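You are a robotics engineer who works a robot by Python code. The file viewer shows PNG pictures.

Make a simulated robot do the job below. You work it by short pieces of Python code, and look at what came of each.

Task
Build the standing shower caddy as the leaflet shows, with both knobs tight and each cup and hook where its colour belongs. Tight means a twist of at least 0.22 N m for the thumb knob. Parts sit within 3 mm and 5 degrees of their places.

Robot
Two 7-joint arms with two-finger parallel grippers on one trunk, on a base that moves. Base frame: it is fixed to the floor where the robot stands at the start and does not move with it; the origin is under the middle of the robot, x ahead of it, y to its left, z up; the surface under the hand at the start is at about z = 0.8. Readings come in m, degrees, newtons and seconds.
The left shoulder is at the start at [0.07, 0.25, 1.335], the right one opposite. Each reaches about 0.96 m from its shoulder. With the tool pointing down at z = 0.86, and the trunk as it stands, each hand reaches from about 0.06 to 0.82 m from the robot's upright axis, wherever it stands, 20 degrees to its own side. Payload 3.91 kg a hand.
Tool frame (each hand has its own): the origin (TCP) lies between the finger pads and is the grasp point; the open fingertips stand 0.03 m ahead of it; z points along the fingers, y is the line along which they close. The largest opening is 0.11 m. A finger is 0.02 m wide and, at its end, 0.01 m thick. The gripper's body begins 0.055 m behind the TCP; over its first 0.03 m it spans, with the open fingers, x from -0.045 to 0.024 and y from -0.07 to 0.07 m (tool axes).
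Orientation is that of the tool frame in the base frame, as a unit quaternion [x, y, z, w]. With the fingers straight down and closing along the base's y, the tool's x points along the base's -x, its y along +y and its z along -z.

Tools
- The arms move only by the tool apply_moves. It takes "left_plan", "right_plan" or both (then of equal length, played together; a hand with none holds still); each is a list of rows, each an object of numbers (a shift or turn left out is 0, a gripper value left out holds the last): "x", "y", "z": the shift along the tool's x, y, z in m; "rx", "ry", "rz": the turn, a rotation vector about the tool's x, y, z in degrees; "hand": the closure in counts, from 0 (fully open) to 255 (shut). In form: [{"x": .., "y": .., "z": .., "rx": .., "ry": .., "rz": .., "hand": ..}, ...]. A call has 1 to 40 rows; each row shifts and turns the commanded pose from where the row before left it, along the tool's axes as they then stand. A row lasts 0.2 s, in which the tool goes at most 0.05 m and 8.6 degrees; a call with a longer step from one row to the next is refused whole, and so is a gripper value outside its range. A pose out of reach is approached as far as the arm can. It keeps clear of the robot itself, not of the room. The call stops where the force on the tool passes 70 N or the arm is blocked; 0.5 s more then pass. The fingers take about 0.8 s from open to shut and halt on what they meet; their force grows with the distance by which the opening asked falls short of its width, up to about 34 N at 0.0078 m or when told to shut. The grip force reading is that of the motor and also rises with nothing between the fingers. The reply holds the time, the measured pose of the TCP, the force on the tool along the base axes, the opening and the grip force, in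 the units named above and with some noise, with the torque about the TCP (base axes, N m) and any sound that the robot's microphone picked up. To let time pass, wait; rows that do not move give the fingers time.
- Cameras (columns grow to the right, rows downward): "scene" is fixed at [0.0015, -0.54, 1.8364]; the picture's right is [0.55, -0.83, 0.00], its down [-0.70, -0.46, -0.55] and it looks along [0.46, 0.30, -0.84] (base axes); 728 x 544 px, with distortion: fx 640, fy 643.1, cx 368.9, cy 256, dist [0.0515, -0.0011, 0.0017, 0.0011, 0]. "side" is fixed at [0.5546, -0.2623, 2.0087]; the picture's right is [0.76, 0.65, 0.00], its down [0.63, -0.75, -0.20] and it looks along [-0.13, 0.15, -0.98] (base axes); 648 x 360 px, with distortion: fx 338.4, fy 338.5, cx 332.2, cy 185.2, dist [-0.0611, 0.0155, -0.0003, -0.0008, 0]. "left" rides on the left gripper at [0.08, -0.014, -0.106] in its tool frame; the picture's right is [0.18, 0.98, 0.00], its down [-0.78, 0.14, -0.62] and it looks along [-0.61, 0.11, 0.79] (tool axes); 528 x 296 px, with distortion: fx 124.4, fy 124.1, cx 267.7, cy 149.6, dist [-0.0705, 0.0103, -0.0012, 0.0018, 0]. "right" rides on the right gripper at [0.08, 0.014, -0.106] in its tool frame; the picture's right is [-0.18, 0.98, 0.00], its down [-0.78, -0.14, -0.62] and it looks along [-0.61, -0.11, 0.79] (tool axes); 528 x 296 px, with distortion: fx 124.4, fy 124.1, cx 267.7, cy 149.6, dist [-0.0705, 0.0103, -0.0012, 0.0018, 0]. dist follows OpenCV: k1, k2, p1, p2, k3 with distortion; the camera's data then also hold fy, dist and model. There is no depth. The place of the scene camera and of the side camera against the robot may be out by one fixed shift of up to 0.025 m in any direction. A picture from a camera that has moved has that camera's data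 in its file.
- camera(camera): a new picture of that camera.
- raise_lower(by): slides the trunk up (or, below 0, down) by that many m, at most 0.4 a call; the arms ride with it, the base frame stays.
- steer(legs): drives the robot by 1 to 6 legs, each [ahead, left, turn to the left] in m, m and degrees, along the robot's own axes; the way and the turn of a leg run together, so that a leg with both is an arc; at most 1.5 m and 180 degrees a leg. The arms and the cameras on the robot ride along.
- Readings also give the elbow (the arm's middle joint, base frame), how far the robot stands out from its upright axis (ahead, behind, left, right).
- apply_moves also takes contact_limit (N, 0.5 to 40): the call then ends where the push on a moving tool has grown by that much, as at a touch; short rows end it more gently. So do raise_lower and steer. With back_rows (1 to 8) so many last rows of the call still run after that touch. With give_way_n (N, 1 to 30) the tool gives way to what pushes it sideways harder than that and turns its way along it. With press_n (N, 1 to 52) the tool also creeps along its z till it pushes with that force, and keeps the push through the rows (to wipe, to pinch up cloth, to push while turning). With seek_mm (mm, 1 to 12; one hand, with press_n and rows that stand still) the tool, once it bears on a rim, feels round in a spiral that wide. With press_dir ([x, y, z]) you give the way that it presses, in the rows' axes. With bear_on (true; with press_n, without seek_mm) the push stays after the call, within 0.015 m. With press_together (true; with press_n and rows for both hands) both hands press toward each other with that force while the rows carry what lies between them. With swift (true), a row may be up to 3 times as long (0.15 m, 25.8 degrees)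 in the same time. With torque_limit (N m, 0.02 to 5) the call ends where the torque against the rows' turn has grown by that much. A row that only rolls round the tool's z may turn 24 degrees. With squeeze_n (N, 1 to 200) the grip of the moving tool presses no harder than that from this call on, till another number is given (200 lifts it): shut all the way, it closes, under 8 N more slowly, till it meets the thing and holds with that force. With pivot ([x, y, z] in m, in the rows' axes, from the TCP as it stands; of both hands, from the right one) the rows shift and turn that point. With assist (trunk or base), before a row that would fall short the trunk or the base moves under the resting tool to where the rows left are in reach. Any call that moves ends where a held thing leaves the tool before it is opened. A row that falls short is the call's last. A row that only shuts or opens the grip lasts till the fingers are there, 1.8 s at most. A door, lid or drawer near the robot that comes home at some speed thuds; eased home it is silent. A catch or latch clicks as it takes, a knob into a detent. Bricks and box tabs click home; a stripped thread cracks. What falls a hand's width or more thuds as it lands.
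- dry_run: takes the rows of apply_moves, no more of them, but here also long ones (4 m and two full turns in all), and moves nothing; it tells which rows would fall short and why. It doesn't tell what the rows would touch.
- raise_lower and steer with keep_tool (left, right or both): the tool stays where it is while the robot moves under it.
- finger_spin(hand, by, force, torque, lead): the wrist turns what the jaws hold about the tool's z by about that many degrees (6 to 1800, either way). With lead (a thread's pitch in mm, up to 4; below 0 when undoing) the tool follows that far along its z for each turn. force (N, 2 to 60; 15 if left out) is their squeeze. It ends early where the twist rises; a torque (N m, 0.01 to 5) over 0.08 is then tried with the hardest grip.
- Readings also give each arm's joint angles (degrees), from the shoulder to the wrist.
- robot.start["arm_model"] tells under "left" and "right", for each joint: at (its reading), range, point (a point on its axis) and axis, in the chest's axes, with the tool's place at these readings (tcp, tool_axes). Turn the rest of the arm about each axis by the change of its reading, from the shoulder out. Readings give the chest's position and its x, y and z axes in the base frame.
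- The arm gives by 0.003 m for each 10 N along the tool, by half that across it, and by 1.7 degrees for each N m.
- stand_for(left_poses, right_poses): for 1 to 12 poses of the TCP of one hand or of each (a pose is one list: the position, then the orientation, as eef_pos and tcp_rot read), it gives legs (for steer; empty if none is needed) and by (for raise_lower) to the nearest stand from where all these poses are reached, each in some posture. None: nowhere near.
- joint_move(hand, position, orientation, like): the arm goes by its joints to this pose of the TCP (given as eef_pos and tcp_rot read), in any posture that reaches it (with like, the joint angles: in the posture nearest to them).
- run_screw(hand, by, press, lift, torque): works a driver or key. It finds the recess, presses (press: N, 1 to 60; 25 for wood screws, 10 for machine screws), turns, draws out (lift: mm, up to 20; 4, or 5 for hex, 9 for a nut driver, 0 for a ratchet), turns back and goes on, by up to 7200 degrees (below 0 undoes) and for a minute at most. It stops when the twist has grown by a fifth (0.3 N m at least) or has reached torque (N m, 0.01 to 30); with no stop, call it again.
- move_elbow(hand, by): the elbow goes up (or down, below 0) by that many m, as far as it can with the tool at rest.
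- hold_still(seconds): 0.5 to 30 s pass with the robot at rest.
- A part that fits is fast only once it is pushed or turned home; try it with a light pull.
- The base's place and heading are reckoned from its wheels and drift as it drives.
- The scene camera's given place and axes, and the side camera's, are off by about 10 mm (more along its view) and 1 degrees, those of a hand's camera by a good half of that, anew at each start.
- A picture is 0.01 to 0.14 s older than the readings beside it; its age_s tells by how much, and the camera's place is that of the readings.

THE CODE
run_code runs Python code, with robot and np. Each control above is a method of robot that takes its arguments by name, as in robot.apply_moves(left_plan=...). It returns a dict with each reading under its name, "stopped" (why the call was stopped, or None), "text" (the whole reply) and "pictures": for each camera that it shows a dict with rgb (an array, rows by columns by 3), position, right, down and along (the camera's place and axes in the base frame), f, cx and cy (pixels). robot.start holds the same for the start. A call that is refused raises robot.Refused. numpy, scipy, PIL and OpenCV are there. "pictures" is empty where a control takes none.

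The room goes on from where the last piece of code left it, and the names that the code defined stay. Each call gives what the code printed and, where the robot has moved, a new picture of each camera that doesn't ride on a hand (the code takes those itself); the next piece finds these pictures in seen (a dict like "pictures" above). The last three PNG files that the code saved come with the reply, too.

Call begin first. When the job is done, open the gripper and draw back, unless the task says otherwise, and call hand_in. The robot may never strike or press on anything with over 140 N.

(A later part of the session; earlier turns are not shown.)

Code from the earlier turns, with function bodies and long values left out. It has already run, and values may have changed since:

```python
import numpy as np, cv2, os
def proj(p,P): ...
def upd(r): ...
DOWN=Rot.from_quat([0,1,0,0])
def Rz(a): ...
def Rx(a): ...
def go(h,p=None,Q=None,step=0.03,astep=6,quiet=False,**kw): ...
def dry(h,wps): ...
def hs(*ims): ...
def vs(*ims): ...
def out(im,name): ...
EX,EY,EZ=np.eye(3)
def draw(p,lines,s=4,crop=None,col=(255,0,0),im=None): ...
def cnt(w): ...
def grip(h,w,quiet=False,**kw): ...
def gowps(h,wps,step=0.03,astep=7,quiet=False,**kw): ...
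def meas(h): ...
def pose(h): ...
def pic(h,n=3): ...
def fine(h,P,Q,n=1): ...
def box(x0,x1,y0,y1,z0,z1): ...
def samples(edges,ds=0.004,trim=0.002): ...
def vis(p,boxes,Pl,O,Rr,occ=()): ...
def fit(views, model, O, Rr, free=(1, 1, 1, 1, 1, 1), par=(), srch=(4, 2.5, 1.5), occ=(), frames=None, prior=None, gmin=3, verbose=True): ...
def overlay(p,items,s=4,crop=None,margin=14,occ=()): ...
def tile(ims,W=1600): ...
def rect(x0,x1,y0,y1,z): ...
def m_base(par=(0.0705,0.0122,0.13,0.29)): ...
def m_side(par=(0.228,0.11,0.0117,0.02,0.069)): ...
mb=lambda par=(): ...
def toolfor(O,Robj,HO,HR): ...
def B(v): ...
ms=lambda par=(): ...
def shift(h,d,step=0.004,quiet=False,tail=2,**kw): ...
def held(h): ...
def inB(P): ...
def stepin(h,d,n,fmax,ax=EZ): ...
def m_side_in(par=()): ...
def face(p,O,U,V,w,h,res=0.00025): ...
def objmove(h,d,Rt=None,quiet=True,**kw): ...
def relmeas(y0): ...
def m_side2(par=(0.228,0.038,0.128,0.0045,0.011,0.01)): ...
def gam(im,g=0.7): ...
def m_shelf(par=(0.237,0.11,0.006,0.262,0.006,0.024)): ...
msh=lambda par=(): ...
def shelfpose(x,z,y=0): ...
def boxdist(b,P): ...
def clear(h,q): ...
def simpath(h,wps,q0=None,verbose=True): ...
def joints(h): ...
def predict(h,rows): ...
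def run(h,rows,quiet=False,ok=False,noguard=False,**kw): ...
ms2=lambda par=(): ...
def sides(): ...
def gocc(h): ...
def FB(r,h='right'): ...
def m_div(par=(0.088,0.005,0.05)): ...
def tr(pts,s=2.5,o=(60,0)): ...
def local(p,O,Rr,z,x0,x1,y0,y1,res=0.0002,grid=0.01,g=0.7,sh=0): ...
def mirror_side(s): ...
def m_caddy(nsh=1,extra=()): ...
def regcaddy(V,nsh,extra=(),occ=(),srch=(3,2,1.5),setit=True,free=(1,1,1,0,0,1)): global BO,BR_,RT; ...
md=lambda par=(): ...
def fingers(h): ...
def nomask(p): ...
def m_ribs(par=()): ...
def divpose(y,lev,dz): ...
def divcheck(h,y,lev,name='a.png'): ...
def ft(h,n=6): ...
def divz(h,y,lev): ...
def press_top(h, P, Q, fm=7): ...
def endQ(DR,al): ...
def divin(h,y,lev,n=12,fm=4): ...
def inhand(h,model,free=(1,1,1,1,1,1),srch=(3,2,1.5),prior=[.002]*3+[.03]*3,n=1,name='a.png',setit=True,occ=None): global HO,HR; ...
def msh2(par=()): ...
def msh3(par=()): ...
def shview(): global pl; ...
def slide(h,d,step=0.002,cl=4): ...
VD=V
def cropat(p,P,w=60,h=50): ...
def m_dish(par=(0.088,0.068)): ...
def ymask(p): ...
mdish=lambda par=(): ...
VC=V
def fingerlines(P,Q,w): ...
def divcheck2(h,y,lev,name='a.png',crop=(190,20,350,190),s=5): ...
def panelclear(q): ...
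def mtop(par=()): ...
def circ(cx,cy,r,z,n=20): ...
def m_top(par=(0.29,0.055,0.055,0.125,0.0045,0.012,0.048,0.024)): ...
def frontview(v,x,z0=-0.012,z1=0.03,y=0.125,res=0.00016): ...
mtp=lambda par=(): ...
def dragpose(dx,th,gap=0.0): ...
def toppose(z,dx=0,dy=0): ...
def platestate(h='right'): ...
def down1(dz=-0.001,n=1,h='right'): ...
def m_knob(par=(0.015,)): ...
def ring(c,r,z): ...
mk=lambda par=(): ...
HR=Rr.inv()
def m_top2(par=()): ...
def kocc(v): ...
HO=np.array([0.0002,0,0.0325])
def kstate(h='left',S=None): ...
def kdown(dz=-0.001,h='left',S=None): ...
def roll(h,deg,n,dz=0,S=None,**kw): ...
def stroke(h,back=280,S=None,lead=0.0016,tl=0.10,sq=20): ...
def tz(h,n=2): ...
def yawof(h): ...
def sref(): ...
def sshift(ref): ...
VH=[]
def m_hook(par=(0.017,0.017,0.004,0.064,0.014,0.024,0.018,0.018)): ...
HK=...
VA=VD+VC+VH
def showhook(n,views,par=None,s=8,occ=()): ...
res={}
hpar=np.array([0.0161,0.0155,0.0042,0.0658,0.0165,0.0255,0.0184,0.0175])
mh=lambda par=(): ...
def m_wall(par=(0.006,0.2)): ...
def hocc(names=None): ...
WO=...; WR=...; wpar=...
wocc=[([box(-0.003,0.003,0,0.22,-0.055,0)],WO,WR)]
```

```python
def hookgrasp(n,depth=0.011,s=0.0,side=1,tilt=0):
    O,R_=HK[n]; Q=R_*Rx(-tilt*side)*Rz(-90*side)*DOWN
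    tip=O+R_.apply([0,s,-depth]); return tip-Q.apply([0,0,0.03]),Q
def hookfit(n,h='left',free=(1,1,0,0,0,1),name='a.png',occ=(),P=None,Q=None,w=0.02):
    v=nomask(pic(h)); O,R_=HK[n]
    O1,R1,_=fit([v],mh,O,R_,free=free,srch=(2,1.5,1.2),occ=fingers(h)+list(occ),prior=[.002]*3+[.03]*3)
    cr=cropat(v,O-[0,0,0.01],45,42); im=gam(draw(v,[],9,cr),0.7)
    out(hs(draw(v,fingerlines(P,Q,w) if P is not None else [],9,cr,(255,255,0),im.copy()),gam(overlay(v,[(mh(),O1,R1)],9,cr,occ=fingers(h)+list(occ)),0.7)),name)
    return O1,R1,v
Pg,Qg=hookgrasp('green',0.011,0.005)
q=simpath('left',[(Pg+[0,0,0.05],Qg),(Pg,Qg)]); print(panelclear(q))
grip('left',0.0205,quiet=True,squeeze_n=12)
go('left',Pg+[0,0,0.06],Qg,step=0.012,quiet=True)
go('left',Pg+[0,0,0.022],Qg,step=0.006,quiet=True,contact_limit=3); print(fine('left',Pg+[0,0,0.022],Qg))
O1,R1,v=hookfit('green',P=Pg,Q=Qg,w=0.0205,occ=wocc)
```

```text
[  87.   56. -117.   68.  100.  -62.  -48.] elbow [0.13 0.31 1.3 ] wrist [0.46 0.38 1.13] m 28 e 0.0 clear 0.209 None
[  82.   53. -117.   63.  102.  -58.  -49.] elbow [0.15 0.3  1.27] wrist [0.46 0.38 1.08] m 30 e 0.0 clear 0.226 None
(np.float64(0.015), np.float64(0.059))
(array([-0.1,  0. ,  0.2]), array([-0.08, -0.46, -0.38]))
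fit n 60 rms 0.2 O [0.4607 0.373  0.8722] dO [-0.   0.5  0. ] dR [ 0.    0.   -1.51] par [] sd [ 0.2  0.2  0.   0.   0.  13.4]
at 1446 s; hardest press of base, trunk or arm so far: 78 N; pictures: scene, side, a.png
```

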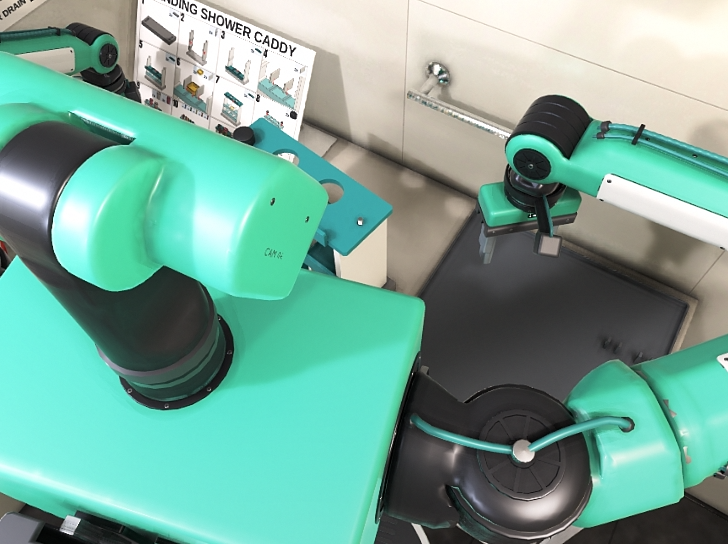

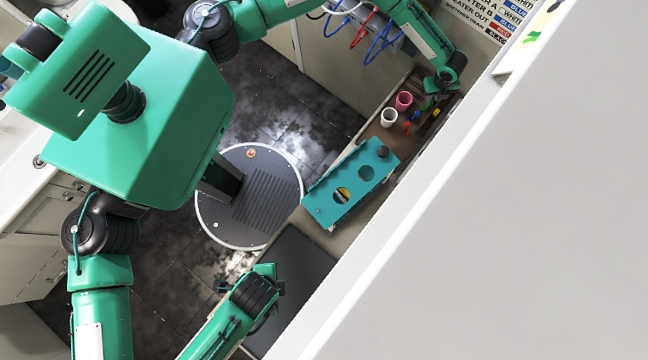

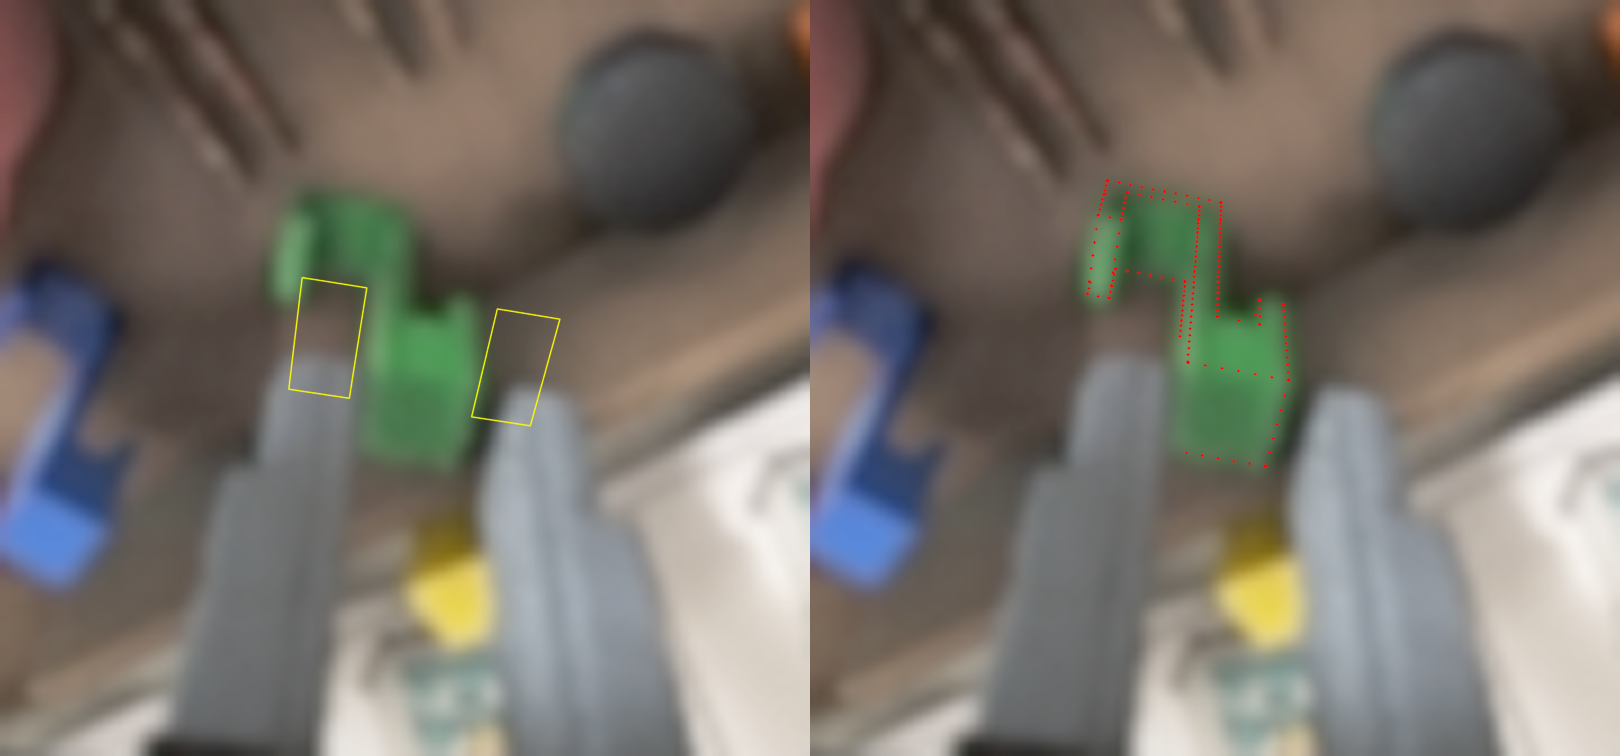

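```python
HK['green']=(0.5*(HK['green'][0]+O1),Rz(49.8)); Pg,Qg=hookgrasp('green',0.011,0.005)
fine('left',Pg+[0,0,0.018],Qg)
r=go('left',Pg,Qg,step=0.002,contact_limit=2.5)
v0=pic('left')
def pinch(n,h='left',sq=12):
    global HO,HR
    r=grip(h,0.0,squeeze_n=sq); O,R_=HK[n]
    p,Rr=pose(h); HO=Rr.inv().apply(O-p); HO[1]=0; HR=Rr.inv()*R_; print(HO); return r
r=pinch('green')
shift('left',[0,0,0.012],step=0.003,quiet=True,contact_limit=3)
r=shift('left',[0,0,0.085],step=0.008)
pl=inhand('left',mh,free=(1,1,1,1,1,1),srch=(2,1.5,1.2),prior=[.001]*3+[.02]*3,name='b.png',setit=False)
out(hs(*[gam(draw(v,[],7,(210,70,330,170)),0.7) for v in (v0,pl)]),'a.png')
```

```text
left t 1449.8 p [0.4567 0.374  0.8914] z [ 0.003  0.003 -1.   ] x [-0.765  0.645 -0.001] F [0.4, 0.3, -0.3] T [0.0, 0.02, 0.03] w 0.0204 g 0.1 stop: None
left t 1451.0 p [0.4575 0.3762 0.8912] z [ 0.007  0.006 -1.   ] x [-0.765  0.645 -0.001] F [-0.3, -0.9, -0.3] T [0.04, 0.0, 0.0] w 0.0144 g 10.3 stop: None
[-0.0045  0.      0.0188]
left t 1455.1 p [0.4574 0.3763 0.9888] z [ 0.007  0.006 -1.   ] x [-0.765  0.645 -0.001] F [0.9, 0.5, 0.3] T [-0.04, 0.0, 0.0] w 0.0144 g 10.2 stop: None
fit n 52 rms 0.22 O [0.4621 0.3738 0.9702] dO [1.1 0.7 0.7] dR [-0.23  0.86 -0.66] par [] sd [ 0.5  0.4  0.8  7.9 10.4 13.5]
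HO [-0.0045  0.      0.0188] obj euler [ 0.57  0.62 49.12]
at 1455 s; hardest press of base, trunk or arm so far: 78 N; pictures: scene, side, b.png, a.png
```

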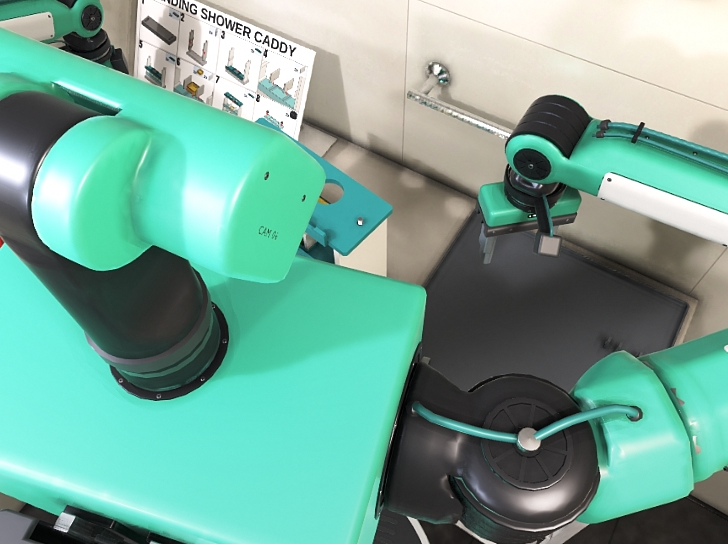

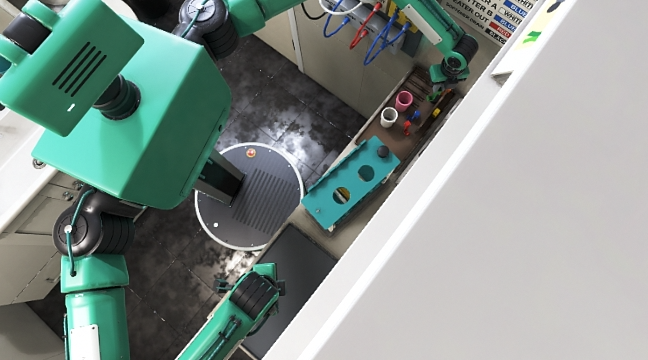

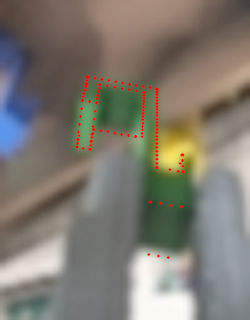

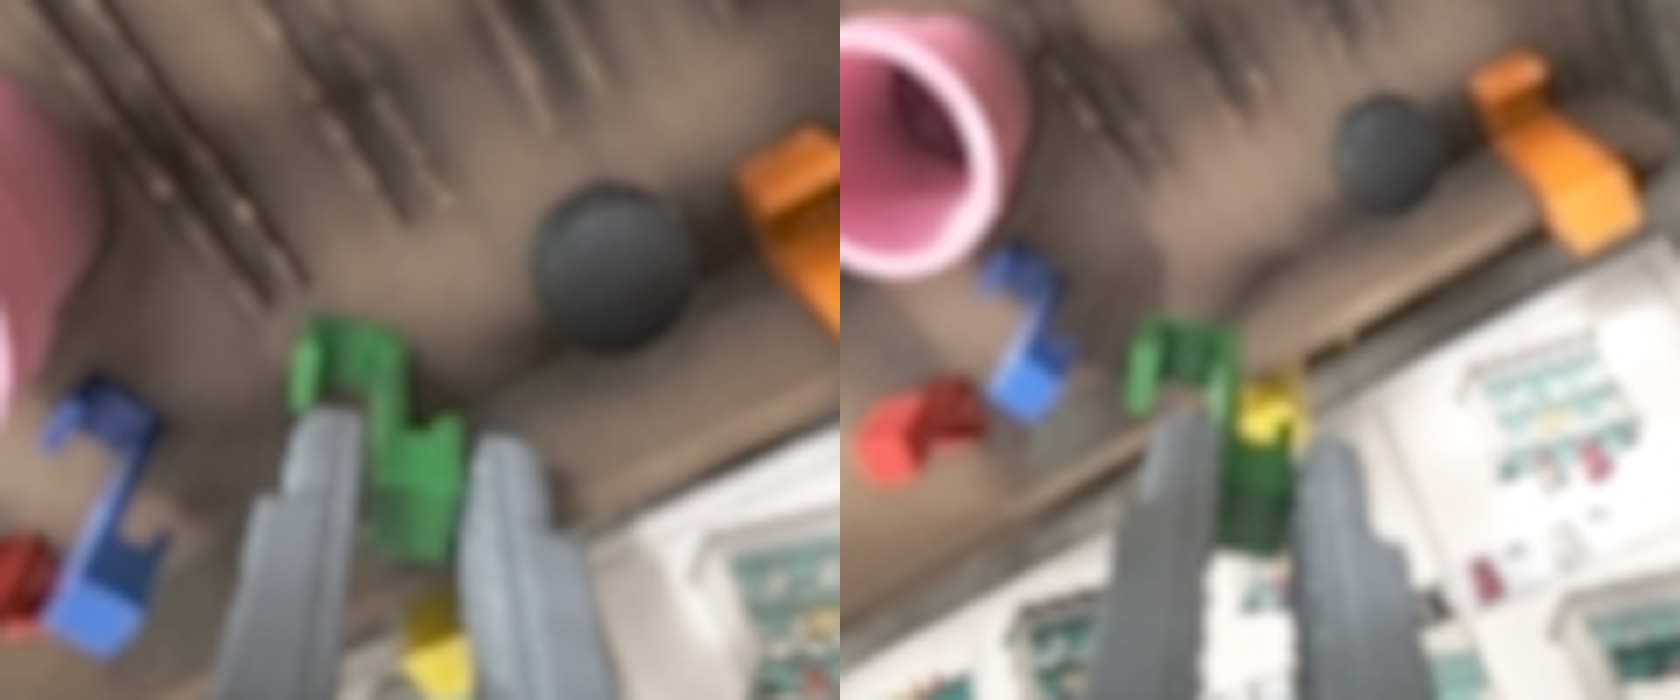

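```python
GO=np.array([0.462,0.180,0.8723]); GR=Rz(0)
P,Q=toolfor(GO,GR,HO,HR)
shift('left',[0,0,0.02],step=0.01,quiet=True)
go('left',[P[0],P[1],1.005],Q,step=0.015,astep=4,quiet=True); joints('left')
go('left',P+[0,0,0.004],Q,step=0.008,contact_limit=3,quiet=True); print(fine('left',P+[0,0,0.004],Q,2))
F0,T0=ft('left',2)
for i in range(10):
    r=shift('left',[0,0,-0.0007],quiet=True,tail=4); F=np.array(r['left_wrist_force']); print(np.round((meas('left')[0]-P)*1000,1),F)
    if F[2]>1.3: break
```

```text
left [90.9, 55.7, -113.2, 97.8, 87.2, -67.4, -65.2] elbow [0.138, 0.3115, 1.3393] clear (np.float64(0.067), None)
(array([ 0.2, -0.2,  0.2]), array([-0.  ,  0.31, -0.29]))
[ 0.4 -0.6  4.5] [ 0.1 -0.3  0.1]
[ 0.9 -0.2  3.2] [ 0.  -0.2  0. ]
[-0.5 -1.1  0.7] [-0.2  0.5 -0.2]
[-1.6 -0.3 -0.2] [0.3 0.  0.5]
[-1.6 -0.4 -0.2] [-0.1 -0.4 -0.2]
[-0.3  0.4 -1.3] [ 0.2 -0.6 -0.5]
[-0.2  0.3 -1.4] [1.1 1.2 2.4]
at 1475 s; hardest press of base, trunk or arm so far: 78 N; pictures: scene, side
```

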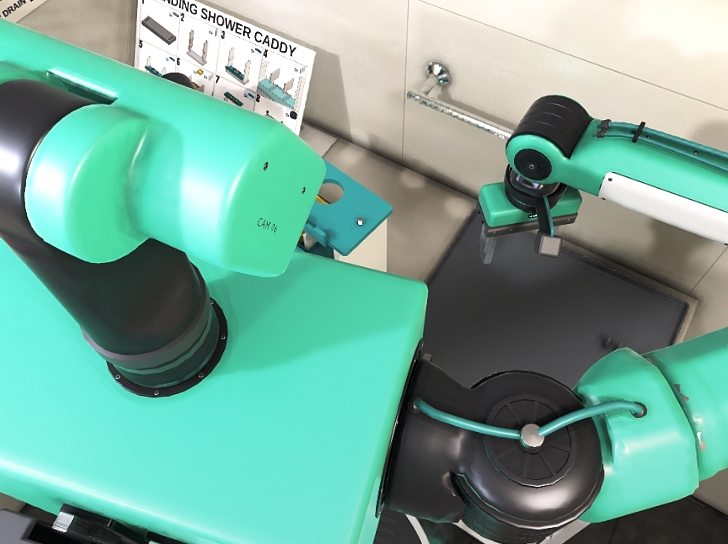

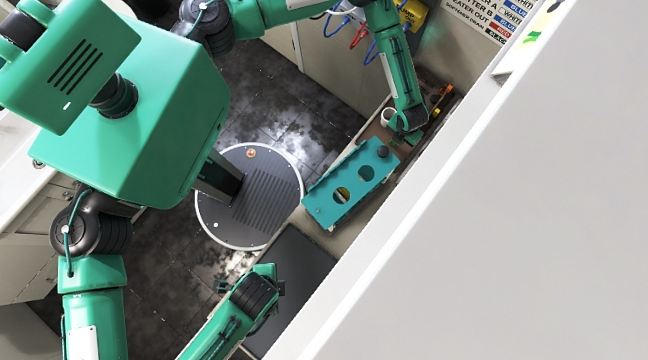

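```python
shift('left',[0,0,0.0004],quiet=True,tail=3)
grip('left',0.0185,quiet=True); upd(robot.hold_still(seconds=1.0)); va=pic('left')
grip('left',0.026,quiet=True); upd(robot.hold_still(seconds=1.0)); vb=pic('left')
HK['green']=(GO.copy(),GR)
O1,R1,_=fit([nomask(vb)],mh,GO,GR,free=(1,1,0,1,1,1),srch=(2,1.5,1.2),occ=fingers('left'),prior=[.002]*3+[.05]*3)
out(hs(*[gam(draw(v,[],7,(210,70,330,170)),0.7) for v in (va,vb)]),'a.png')
```

```text
fit n 77 rms 0.25 O [0.4626 0.1797 0.8723] dO [ 0.6 -0.3  0. ] dR [ 1.66 -1.18  5.  ] par [] sd [ 0.2  0.4  0.   8.9  5.4 12. ]
at 1479 s; hardest press of base, trunk or arm so far: 78 N; pictures: scene, side, a.png
```

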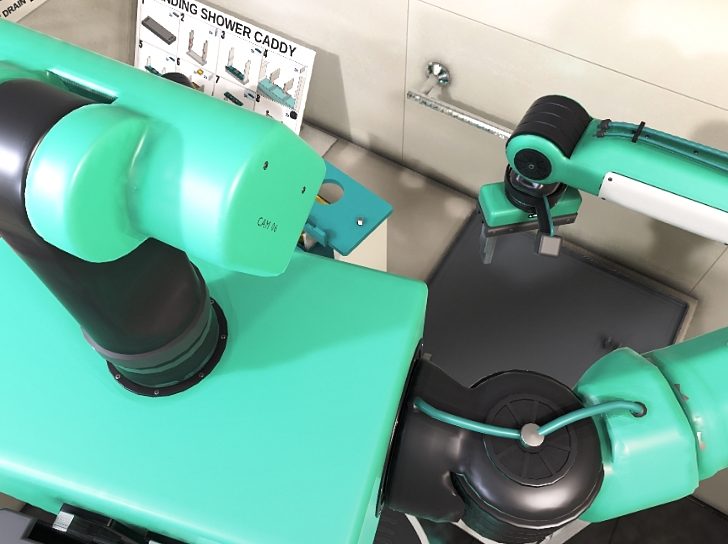

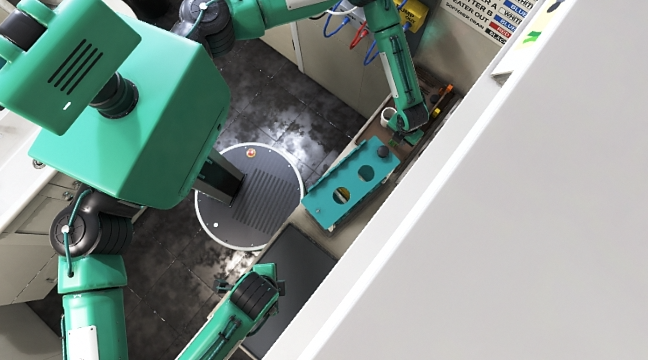

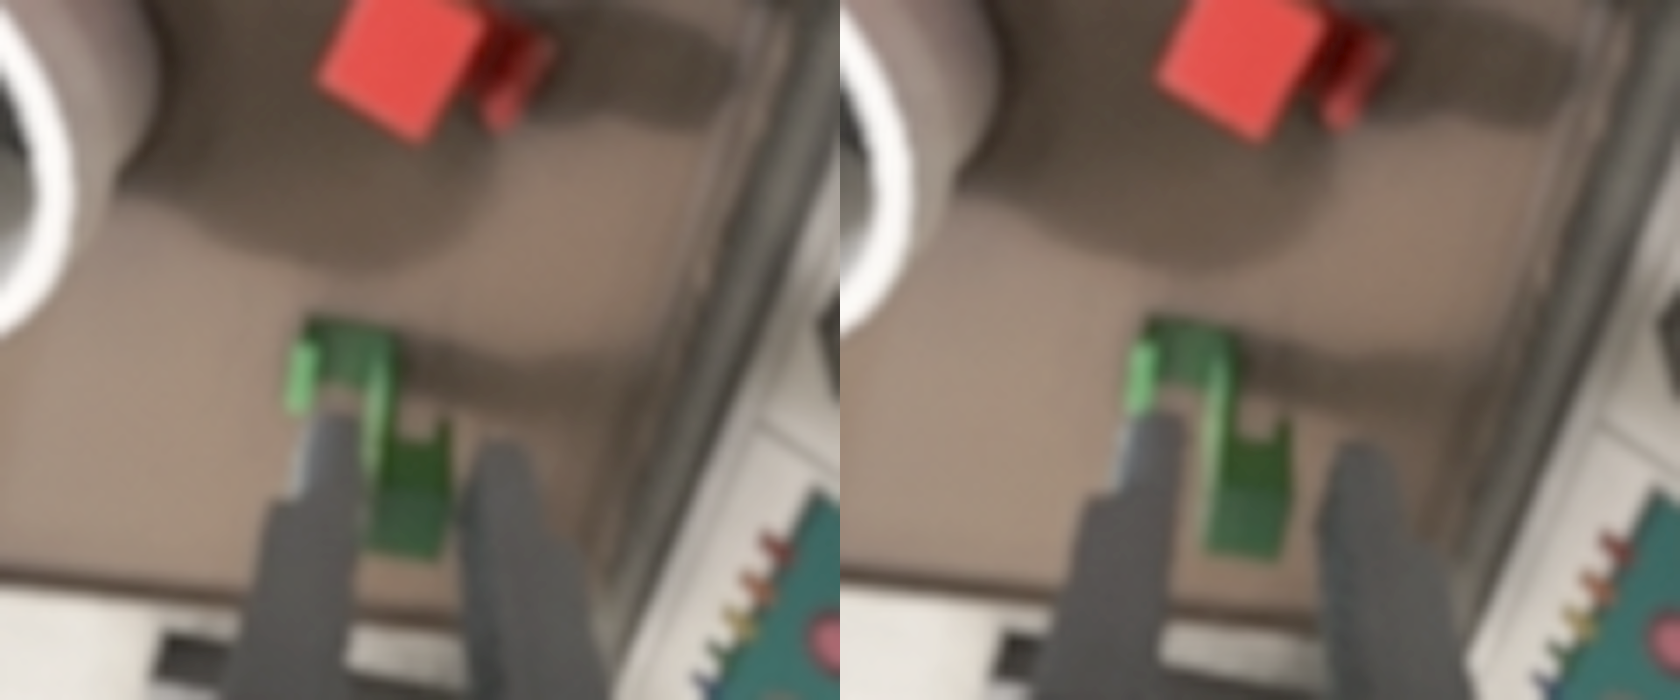

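```python
import inspect
r=shift('left',[0,0,0.07],step=0.005,quiet=False)
v=nomask(pic('left'))
out(gam(draw(v,[],2.4),0.7),'a.png')
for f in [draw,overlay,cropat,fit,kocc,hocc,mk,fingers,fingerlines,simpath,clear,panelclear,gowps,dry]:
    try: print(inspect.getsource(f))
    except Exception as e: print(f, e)
print(HK)
```

```text
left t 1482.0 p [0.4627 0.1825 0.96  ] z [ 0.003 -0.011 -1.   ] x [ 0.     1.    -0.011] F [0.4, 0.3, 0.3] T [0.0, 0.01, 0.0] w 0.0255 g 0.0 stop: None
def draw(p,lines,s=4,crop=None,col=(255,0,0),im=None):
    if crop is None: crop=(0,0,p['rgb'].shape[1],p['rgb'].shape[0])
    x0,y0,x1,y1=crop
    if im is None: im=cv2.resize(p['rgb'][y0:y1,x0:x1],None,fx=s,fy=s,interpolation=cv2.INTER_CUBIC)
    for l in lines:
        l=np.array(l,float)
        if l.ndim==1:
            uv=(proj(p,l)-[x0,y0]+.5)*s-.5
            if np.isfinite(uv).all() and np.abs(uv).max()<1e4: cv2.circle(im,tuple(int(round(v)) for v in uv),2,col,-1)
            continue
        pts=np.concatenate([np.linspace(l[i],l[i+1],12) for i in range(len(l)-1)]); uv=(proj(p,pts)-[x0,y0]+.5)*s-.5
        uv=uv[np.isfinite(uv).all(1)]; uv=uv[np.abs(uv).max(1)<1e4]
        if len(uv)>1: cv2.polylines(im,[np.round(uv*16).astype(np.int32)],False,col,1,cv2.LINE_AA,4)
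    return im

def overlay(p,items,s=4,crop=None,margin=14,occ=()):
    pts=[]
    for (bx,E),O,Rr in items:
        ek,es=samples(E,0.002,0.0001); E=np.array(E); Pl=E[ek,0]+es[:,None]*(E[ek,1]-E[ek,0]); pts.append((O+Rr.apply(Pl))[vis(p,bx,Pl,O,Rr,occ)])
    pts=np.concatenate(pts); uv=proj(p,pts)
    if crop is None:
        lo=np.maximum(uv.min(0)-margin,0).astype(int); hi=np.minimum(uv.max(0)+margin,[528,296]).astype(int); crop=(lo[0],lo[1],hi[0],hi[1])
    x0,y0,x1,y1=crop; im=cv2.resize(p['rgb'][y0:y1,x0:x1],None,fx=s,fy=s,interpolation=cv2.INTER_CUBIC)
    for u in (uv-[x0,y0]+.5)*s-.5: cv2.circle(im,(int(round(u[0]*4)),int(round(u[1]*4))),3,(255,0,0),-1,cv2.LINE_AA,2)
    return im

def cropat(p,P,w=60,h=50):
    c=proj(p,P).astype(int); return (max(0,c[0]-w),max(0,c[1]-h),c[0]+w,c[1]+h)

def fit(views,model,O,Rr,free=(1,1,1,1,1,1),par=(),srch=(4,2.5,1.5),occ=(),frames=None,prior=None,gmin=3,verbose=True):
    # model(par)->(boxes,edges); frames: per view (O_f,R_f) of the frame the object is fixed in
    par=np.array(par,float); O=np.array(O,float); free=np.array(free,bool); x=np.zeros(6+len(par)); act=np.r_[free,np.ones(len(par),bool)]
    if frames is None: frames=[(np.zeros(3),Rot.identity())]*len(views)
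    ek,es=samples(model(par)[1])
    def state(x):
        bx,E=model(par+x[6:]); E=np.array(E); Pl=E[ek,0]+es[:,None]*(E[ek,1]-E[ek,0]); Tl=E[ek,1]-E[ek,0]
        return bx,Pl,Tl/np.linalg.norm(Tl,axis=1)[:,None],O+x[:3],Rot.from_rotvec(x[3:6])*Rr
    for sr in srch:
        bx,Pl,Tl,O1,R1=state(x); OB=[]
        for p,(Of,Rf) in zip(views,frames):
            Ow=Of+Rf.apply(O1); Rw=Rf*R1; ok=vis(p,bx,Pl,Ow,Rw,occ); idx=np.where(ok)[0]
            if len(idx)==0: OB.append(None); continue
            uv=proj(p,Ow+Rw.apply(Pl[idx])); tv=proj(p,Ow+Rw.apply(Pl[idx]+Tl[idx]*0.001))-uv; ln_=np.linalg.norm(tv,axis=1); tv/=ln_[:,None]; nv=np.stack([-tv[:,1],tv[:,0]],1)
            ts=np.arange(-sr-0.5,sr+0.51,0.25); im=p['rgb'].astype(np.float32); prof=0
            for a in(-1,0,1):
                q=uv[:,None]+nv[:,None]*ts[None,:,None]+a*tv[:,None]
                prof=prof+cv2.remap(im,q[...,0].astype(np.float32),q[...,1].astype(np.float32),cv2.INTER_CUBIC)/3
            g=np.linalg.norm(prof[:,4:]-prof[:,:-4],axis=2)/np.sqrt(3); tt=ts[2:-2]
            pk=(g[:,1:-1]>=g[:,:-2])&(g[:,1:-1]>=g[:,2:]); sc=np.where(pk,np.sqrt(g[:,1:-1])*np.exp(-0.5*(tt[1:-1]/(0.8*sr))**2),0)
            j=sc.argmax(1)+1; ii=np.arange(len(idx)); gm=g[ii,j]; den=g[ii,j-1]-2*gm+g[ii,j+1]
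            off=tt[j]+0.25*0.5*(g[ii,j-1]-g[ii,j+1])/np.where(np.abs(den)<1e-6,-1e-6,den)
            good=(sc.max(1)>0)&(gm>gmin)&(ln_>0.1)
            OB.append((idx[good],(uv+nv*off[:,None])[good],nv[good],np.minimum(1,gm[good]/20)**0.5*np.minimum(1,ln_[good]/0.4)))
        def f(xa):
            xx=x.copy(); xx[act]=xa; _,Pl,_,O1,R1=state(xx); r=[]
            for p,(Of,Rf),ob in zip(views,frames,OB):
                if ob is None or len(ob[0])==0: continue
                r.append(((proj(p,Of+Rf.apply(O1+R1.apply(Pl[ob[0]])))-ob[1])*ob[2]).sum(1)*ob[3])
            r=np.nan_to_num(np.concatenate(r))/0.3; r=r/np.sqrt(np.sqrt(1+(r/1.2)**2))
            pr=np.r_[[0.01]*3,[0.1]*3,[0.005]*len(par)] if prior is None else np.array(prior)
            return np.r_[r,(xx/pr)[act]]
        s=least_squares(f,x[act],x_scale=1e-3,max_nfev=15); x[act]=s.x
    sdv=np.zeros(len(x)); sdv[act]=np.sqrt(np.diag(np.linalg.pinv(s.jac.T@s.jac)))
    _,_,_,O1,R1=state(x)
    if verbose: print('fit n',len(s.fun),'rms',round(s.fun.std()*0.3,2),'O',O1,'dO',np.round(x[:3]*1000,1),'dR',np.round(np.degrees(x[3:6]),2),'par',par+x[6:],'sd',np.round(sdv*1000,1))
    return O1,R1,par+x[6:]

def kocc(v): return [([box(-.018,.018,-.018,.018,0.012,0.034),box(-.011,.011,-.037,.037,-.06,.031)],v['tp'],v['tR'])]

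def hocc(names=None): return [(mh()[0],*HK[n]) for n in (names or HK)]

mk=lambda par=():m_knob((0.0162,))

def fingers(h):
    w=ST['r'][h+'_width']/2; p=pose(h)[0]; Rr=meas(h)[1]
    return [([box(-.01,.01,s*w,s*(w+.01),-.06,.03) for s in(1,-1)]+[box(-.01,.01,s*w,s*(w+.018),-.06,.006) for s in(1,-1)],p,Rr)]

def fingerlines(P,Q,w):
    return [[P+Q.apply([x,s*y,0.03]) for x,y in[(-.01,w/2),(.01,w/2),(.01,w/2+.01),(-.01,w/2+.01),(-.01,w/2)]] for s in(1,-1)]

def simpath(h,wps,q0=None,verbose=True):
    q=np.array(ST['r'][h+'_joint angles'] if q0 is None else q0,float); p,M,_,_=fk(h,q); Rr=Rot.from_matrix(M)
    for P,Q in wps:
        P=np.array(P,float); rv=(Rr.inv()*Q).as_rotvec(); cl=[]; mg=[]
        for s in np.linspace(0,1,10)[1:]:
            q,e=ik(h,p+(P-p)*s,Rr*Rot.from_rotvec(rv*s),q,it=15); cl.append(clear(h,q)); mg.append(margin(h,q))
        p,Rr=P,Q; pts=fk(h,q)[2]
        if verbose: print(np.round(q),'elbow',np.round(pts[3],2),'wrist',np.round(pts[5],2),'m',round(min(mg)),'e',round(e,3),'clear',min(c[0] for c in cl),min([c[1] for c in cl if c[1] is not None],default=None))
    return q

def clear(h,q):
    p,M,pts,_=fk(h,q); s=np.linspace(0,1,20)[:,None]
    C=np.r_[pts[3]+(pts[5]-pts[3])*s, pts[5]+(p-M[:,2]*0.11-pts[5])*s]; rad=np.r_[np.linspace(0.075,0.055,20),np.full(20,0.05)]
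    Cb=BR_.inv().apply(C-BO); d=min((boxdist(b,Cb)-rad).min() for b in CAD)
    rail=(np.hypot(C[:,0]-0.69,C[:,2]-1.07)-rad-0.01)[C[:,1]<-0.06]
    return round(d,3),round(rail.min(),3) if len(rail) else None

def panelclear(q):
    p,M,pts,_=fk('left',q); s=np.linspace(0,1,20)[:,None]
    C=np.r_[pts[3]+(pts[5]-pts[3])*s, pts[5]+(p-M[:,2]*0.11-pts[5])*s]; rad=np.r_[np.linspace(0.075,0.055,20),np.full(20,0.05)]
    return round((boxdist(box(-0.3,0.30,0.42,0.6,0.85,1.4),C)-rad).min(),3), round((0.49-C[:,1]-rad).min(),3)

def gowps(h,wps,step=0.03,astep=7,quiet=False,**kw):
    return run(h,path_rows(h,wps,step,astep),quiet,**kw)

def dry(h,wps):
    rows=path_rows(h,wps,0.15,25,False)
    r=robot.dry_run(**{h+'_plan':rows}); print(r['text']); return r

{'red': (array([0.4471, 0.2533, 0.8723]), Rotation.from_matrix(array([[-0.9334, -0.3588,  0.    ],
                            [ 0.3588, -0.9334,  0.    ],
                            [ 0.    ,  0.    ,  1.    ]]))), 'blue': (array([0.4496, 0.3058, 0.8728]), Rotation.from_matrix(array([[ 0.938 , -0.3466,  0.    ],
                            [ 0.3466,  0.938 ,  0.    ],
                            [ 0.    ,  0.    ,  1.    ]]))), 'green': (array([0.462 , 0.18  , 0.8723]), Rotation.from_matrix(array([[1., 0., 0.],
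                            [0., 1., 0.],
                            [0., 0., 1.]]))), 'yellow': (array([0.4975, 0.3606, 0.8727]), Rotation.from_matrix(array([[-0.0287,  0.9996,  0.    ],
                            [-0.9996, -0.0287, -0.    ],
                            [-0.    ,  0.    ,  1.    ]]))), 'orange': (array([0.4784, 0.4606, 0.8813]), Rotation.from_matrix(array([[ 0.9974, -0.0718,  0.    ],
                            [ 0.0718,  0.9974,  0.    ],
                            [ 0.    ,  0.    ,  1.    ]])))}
at 1482 s; hardest press of base, trunk or arm so far: 78 N; pictures: scene, side, a.png
```

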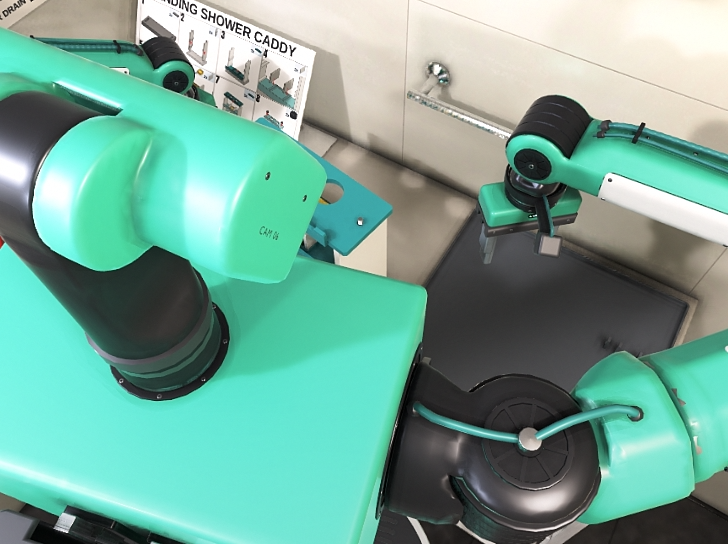

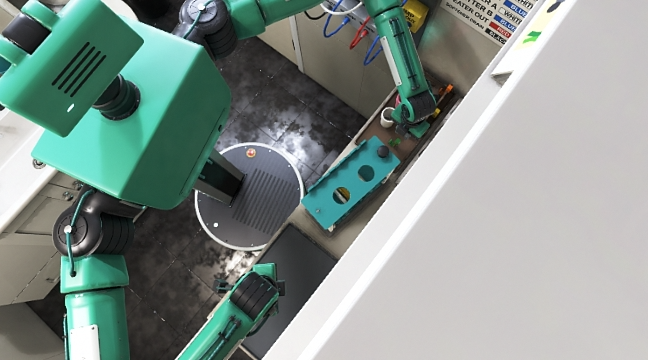

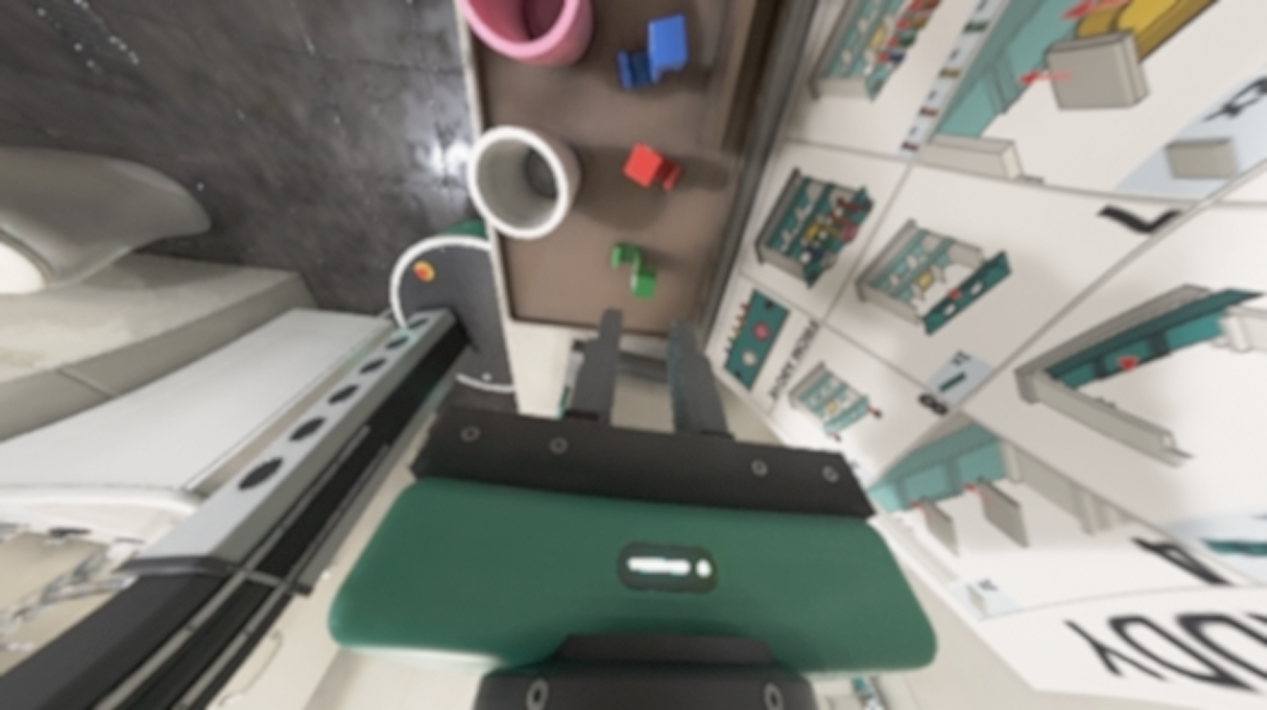

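```python
QK=Rx(10)*Rz(90)*DOWN
print(QK.apply(EZ),QK.apply(EX))
W=[((0.45,0.24,0.99),Rz(-90)*DOWN),((0.45,0.27,0.99),DOWN),((0.45,0.32,0.99),Rz(90)*DOWN),((0.455,0.41,0.93),QK)]
q=None
for w in W:
    q=simpath('left',[w],q); print('   panel',panelclear(q))
q=simpath('left',[((0.455,0.416,0.856),QK)],q); print(panelclear(q))
```

```text
[ 0.      0.1736 -0.9848] [-0.     -0.9848 -0.1736]
[  87.   59. -110.   92.   88.  -68.  -74.] elbow [0.12 0.32 1.32] wrist [0.45 0.24 1.18] m 36 e 0.0 clear 0.07 None
   panel (np.float64(0.029), np.float64(0.099))
[  87.   60. -110.   88.   89.  -68.   11.] elbow [0.11 0.32 1.32] wrist [0.45 0.27 1.18] m 37 e 0.0 clear 0.123 None
   panel (np.float64(0.027), np.float64(0.097))
[  86.   60. -109.   81.   92.  -68.   93.] elbow [0.11 0.32 1.32] wrist [0.45 0.32 1.18] m 38 e 0.0 clear 0.155 None
   panel (np.float64(0.026), np.float64(0.096))
[  81.   55. -112.   65.   87.  -60.   87.] elbow [0.14 0.31 1.29] wrist [0.46 0.38 1.12] m 35 e 0.0 clear 0.207 None
   panel (np.float64(0.012), np.float64(0.049))
[  72.   50. -111.   54.   89.  -54.   83.] elbow [0.16 0.29 1.25] wrist [0.46 0.38 1.04] m 35 e 0.0 clear 0.219 None
(np.float64(0.018), np.float64(0.043))
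at 1482 s; hardest press of base, trunk or arm so far: 78 N; pictures: none, as the robot has not moved
```

```python
r=gowps('left',W[:3],step=0.02,astep=7)
r=grip('left',0.05,quiet=True)
r=go('left',(0.455,0.405,0.935),QK,step=0.015,contact_limit=6)
print(r['left_elbow'] if 'left_elbow' in r else [k for k in r])
v1=nomask(pic('left'))
K2=np.array([0.459,0.421,0.8225])
cr=cropat(v1,K2,70,55)
out(gam(draw(v1,[[K2+[0.0162*np.cos(a),0.0162*np.sin(a),0] for a in np.linspace(0,2*np.pi,25)]],9,cr),0.6),'a.png')
out(gam(draw(v1,[],2.4),0.7),'b.png')
```

```text
left t 1490.4 p [0.4483 0.3213 0.9913] z [-0.006  0.006 -1.   ] x [ 0.006 -1.    -0.006] F [-0.1, 0.3, 0.2] T [-0.02, 0.04, 0.0] w 0.0255 g 0.1 stop: None
left t 1495.6 p [0.4558 0.4023 0.9367] z [-0.005  0.169 -0.986] x [-0.005 -0.986 -0.169] F [0.6, -0.3, -0.1] T [0.04, 0.0, -0.02] w 0.0505 g 0.1 stop: None
[0.1294, 0.3097, 1.2983]
at 1496 s; hardest press of base, trunk or arm so far: 78 N; pictures: scene, side, a.png, b.png
```

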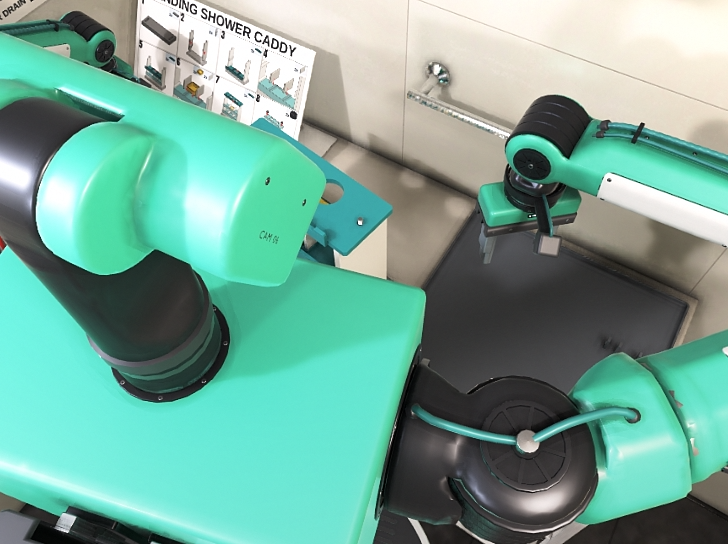

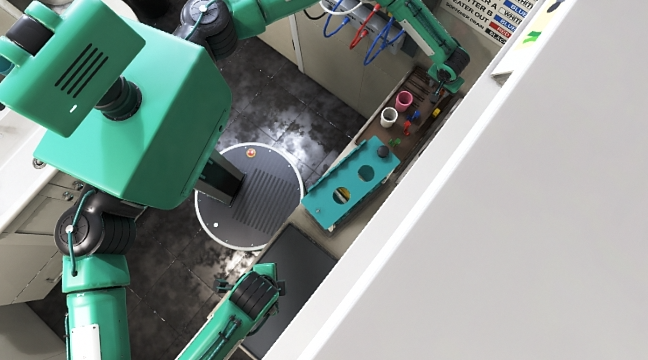

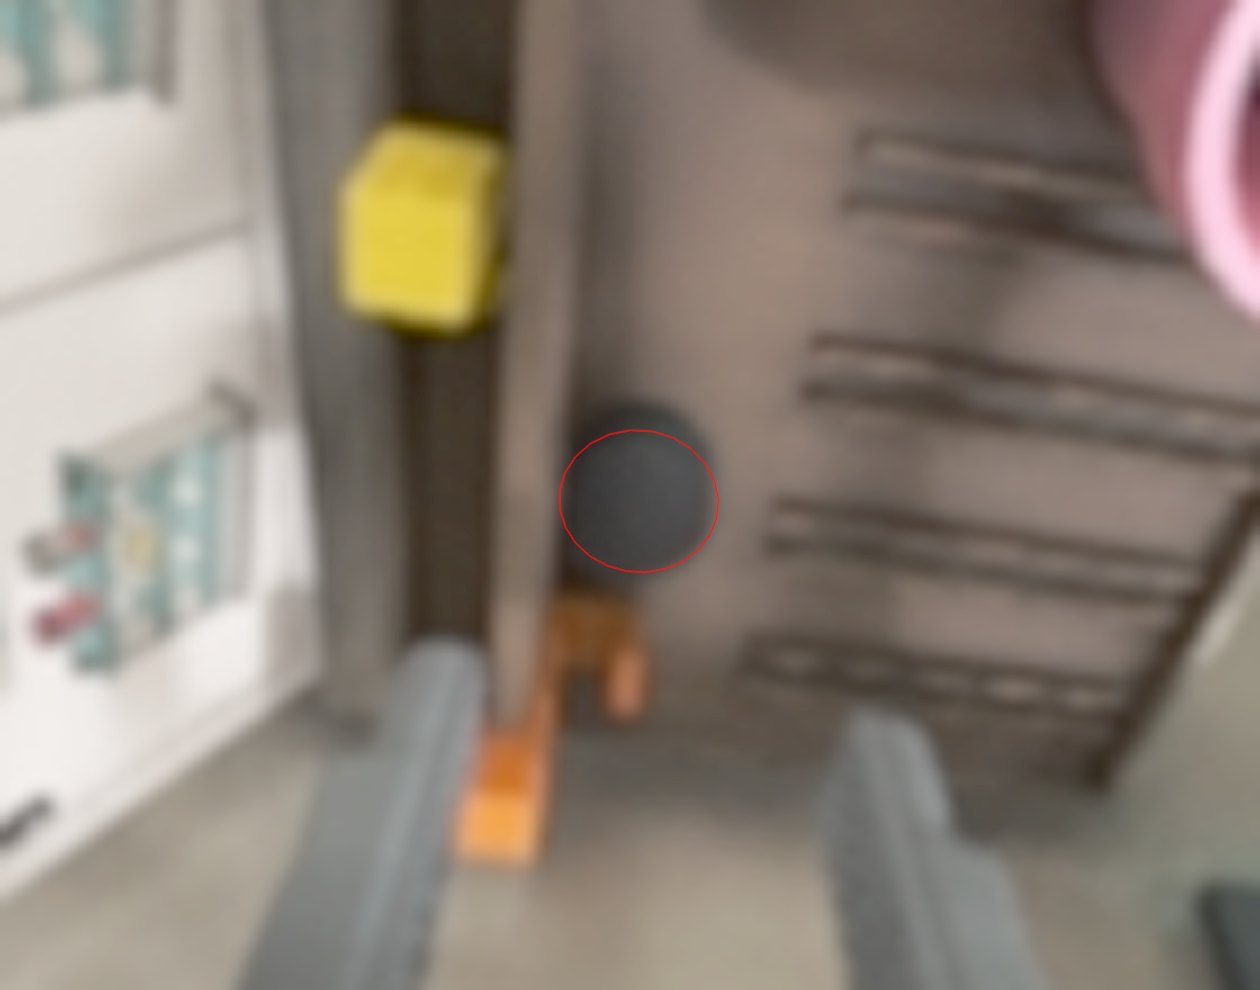

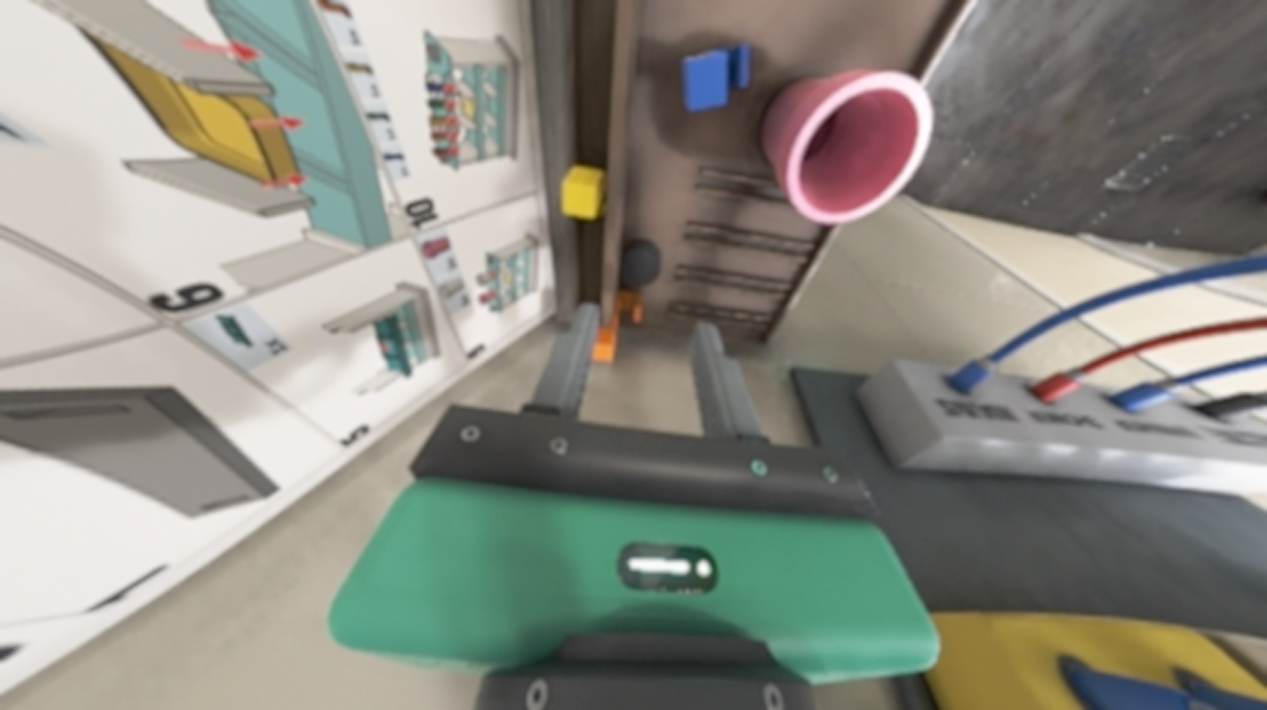

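```python
QK=Rx(8)*Rz(90)*DOWN
grip('left',0.0,quiet=True,squeeze_n=15)
tip=np.array([0.4545,0.4305,0.875])
go('left',tip-QK.apply([0,0,0.03]),QK,step=0.01,contact_limit=4)
tip[2]=0.838
go('left',tip-QK.apply([0,0,0.03]),QK,step=0.005,contact_limit=3)
print(fine('left',tip-QK.apply([0,0,0.03]),QK))
v2=nomask(pic('left'))
cr=cropat(v2,K2,70,55)
out(gam(draw(v2,[[K2+[0.0162*np.cos(a),0.0162*np.sin(a),0] for a in np.linspace(0,2*np.pi,25)]],9,cr),0.6),'a.png')
```

```text
left t 1500.4 p [0.4527 0.4265 0.9046] z [ 0.004  0.14  -0.99 ] x [-0.001 -0.99  -0.14 ] F [-0.3, 0.6, -0.7] T [0.01, -0.01, 0.01] w 0.0003 g 14.5 stop: None
left t 1502.8 p [0.455  0.4263 0.8674] z [ 0.003  0.138 -0.99 ] x [-0.004 -0.99  -0.138] F [-0.1, 0.4, 0.1] T [0.03, 0.01, -0.02] w 0.0003 g 13.8 stop: None
(array([-0.2,  0.4,  0.2]), array([-0.22,  0.3 ,  0.34]))
at 1503 s; hardest press of base, trunk or arm so far: 78 N; pictures: scene, side, a.png
```

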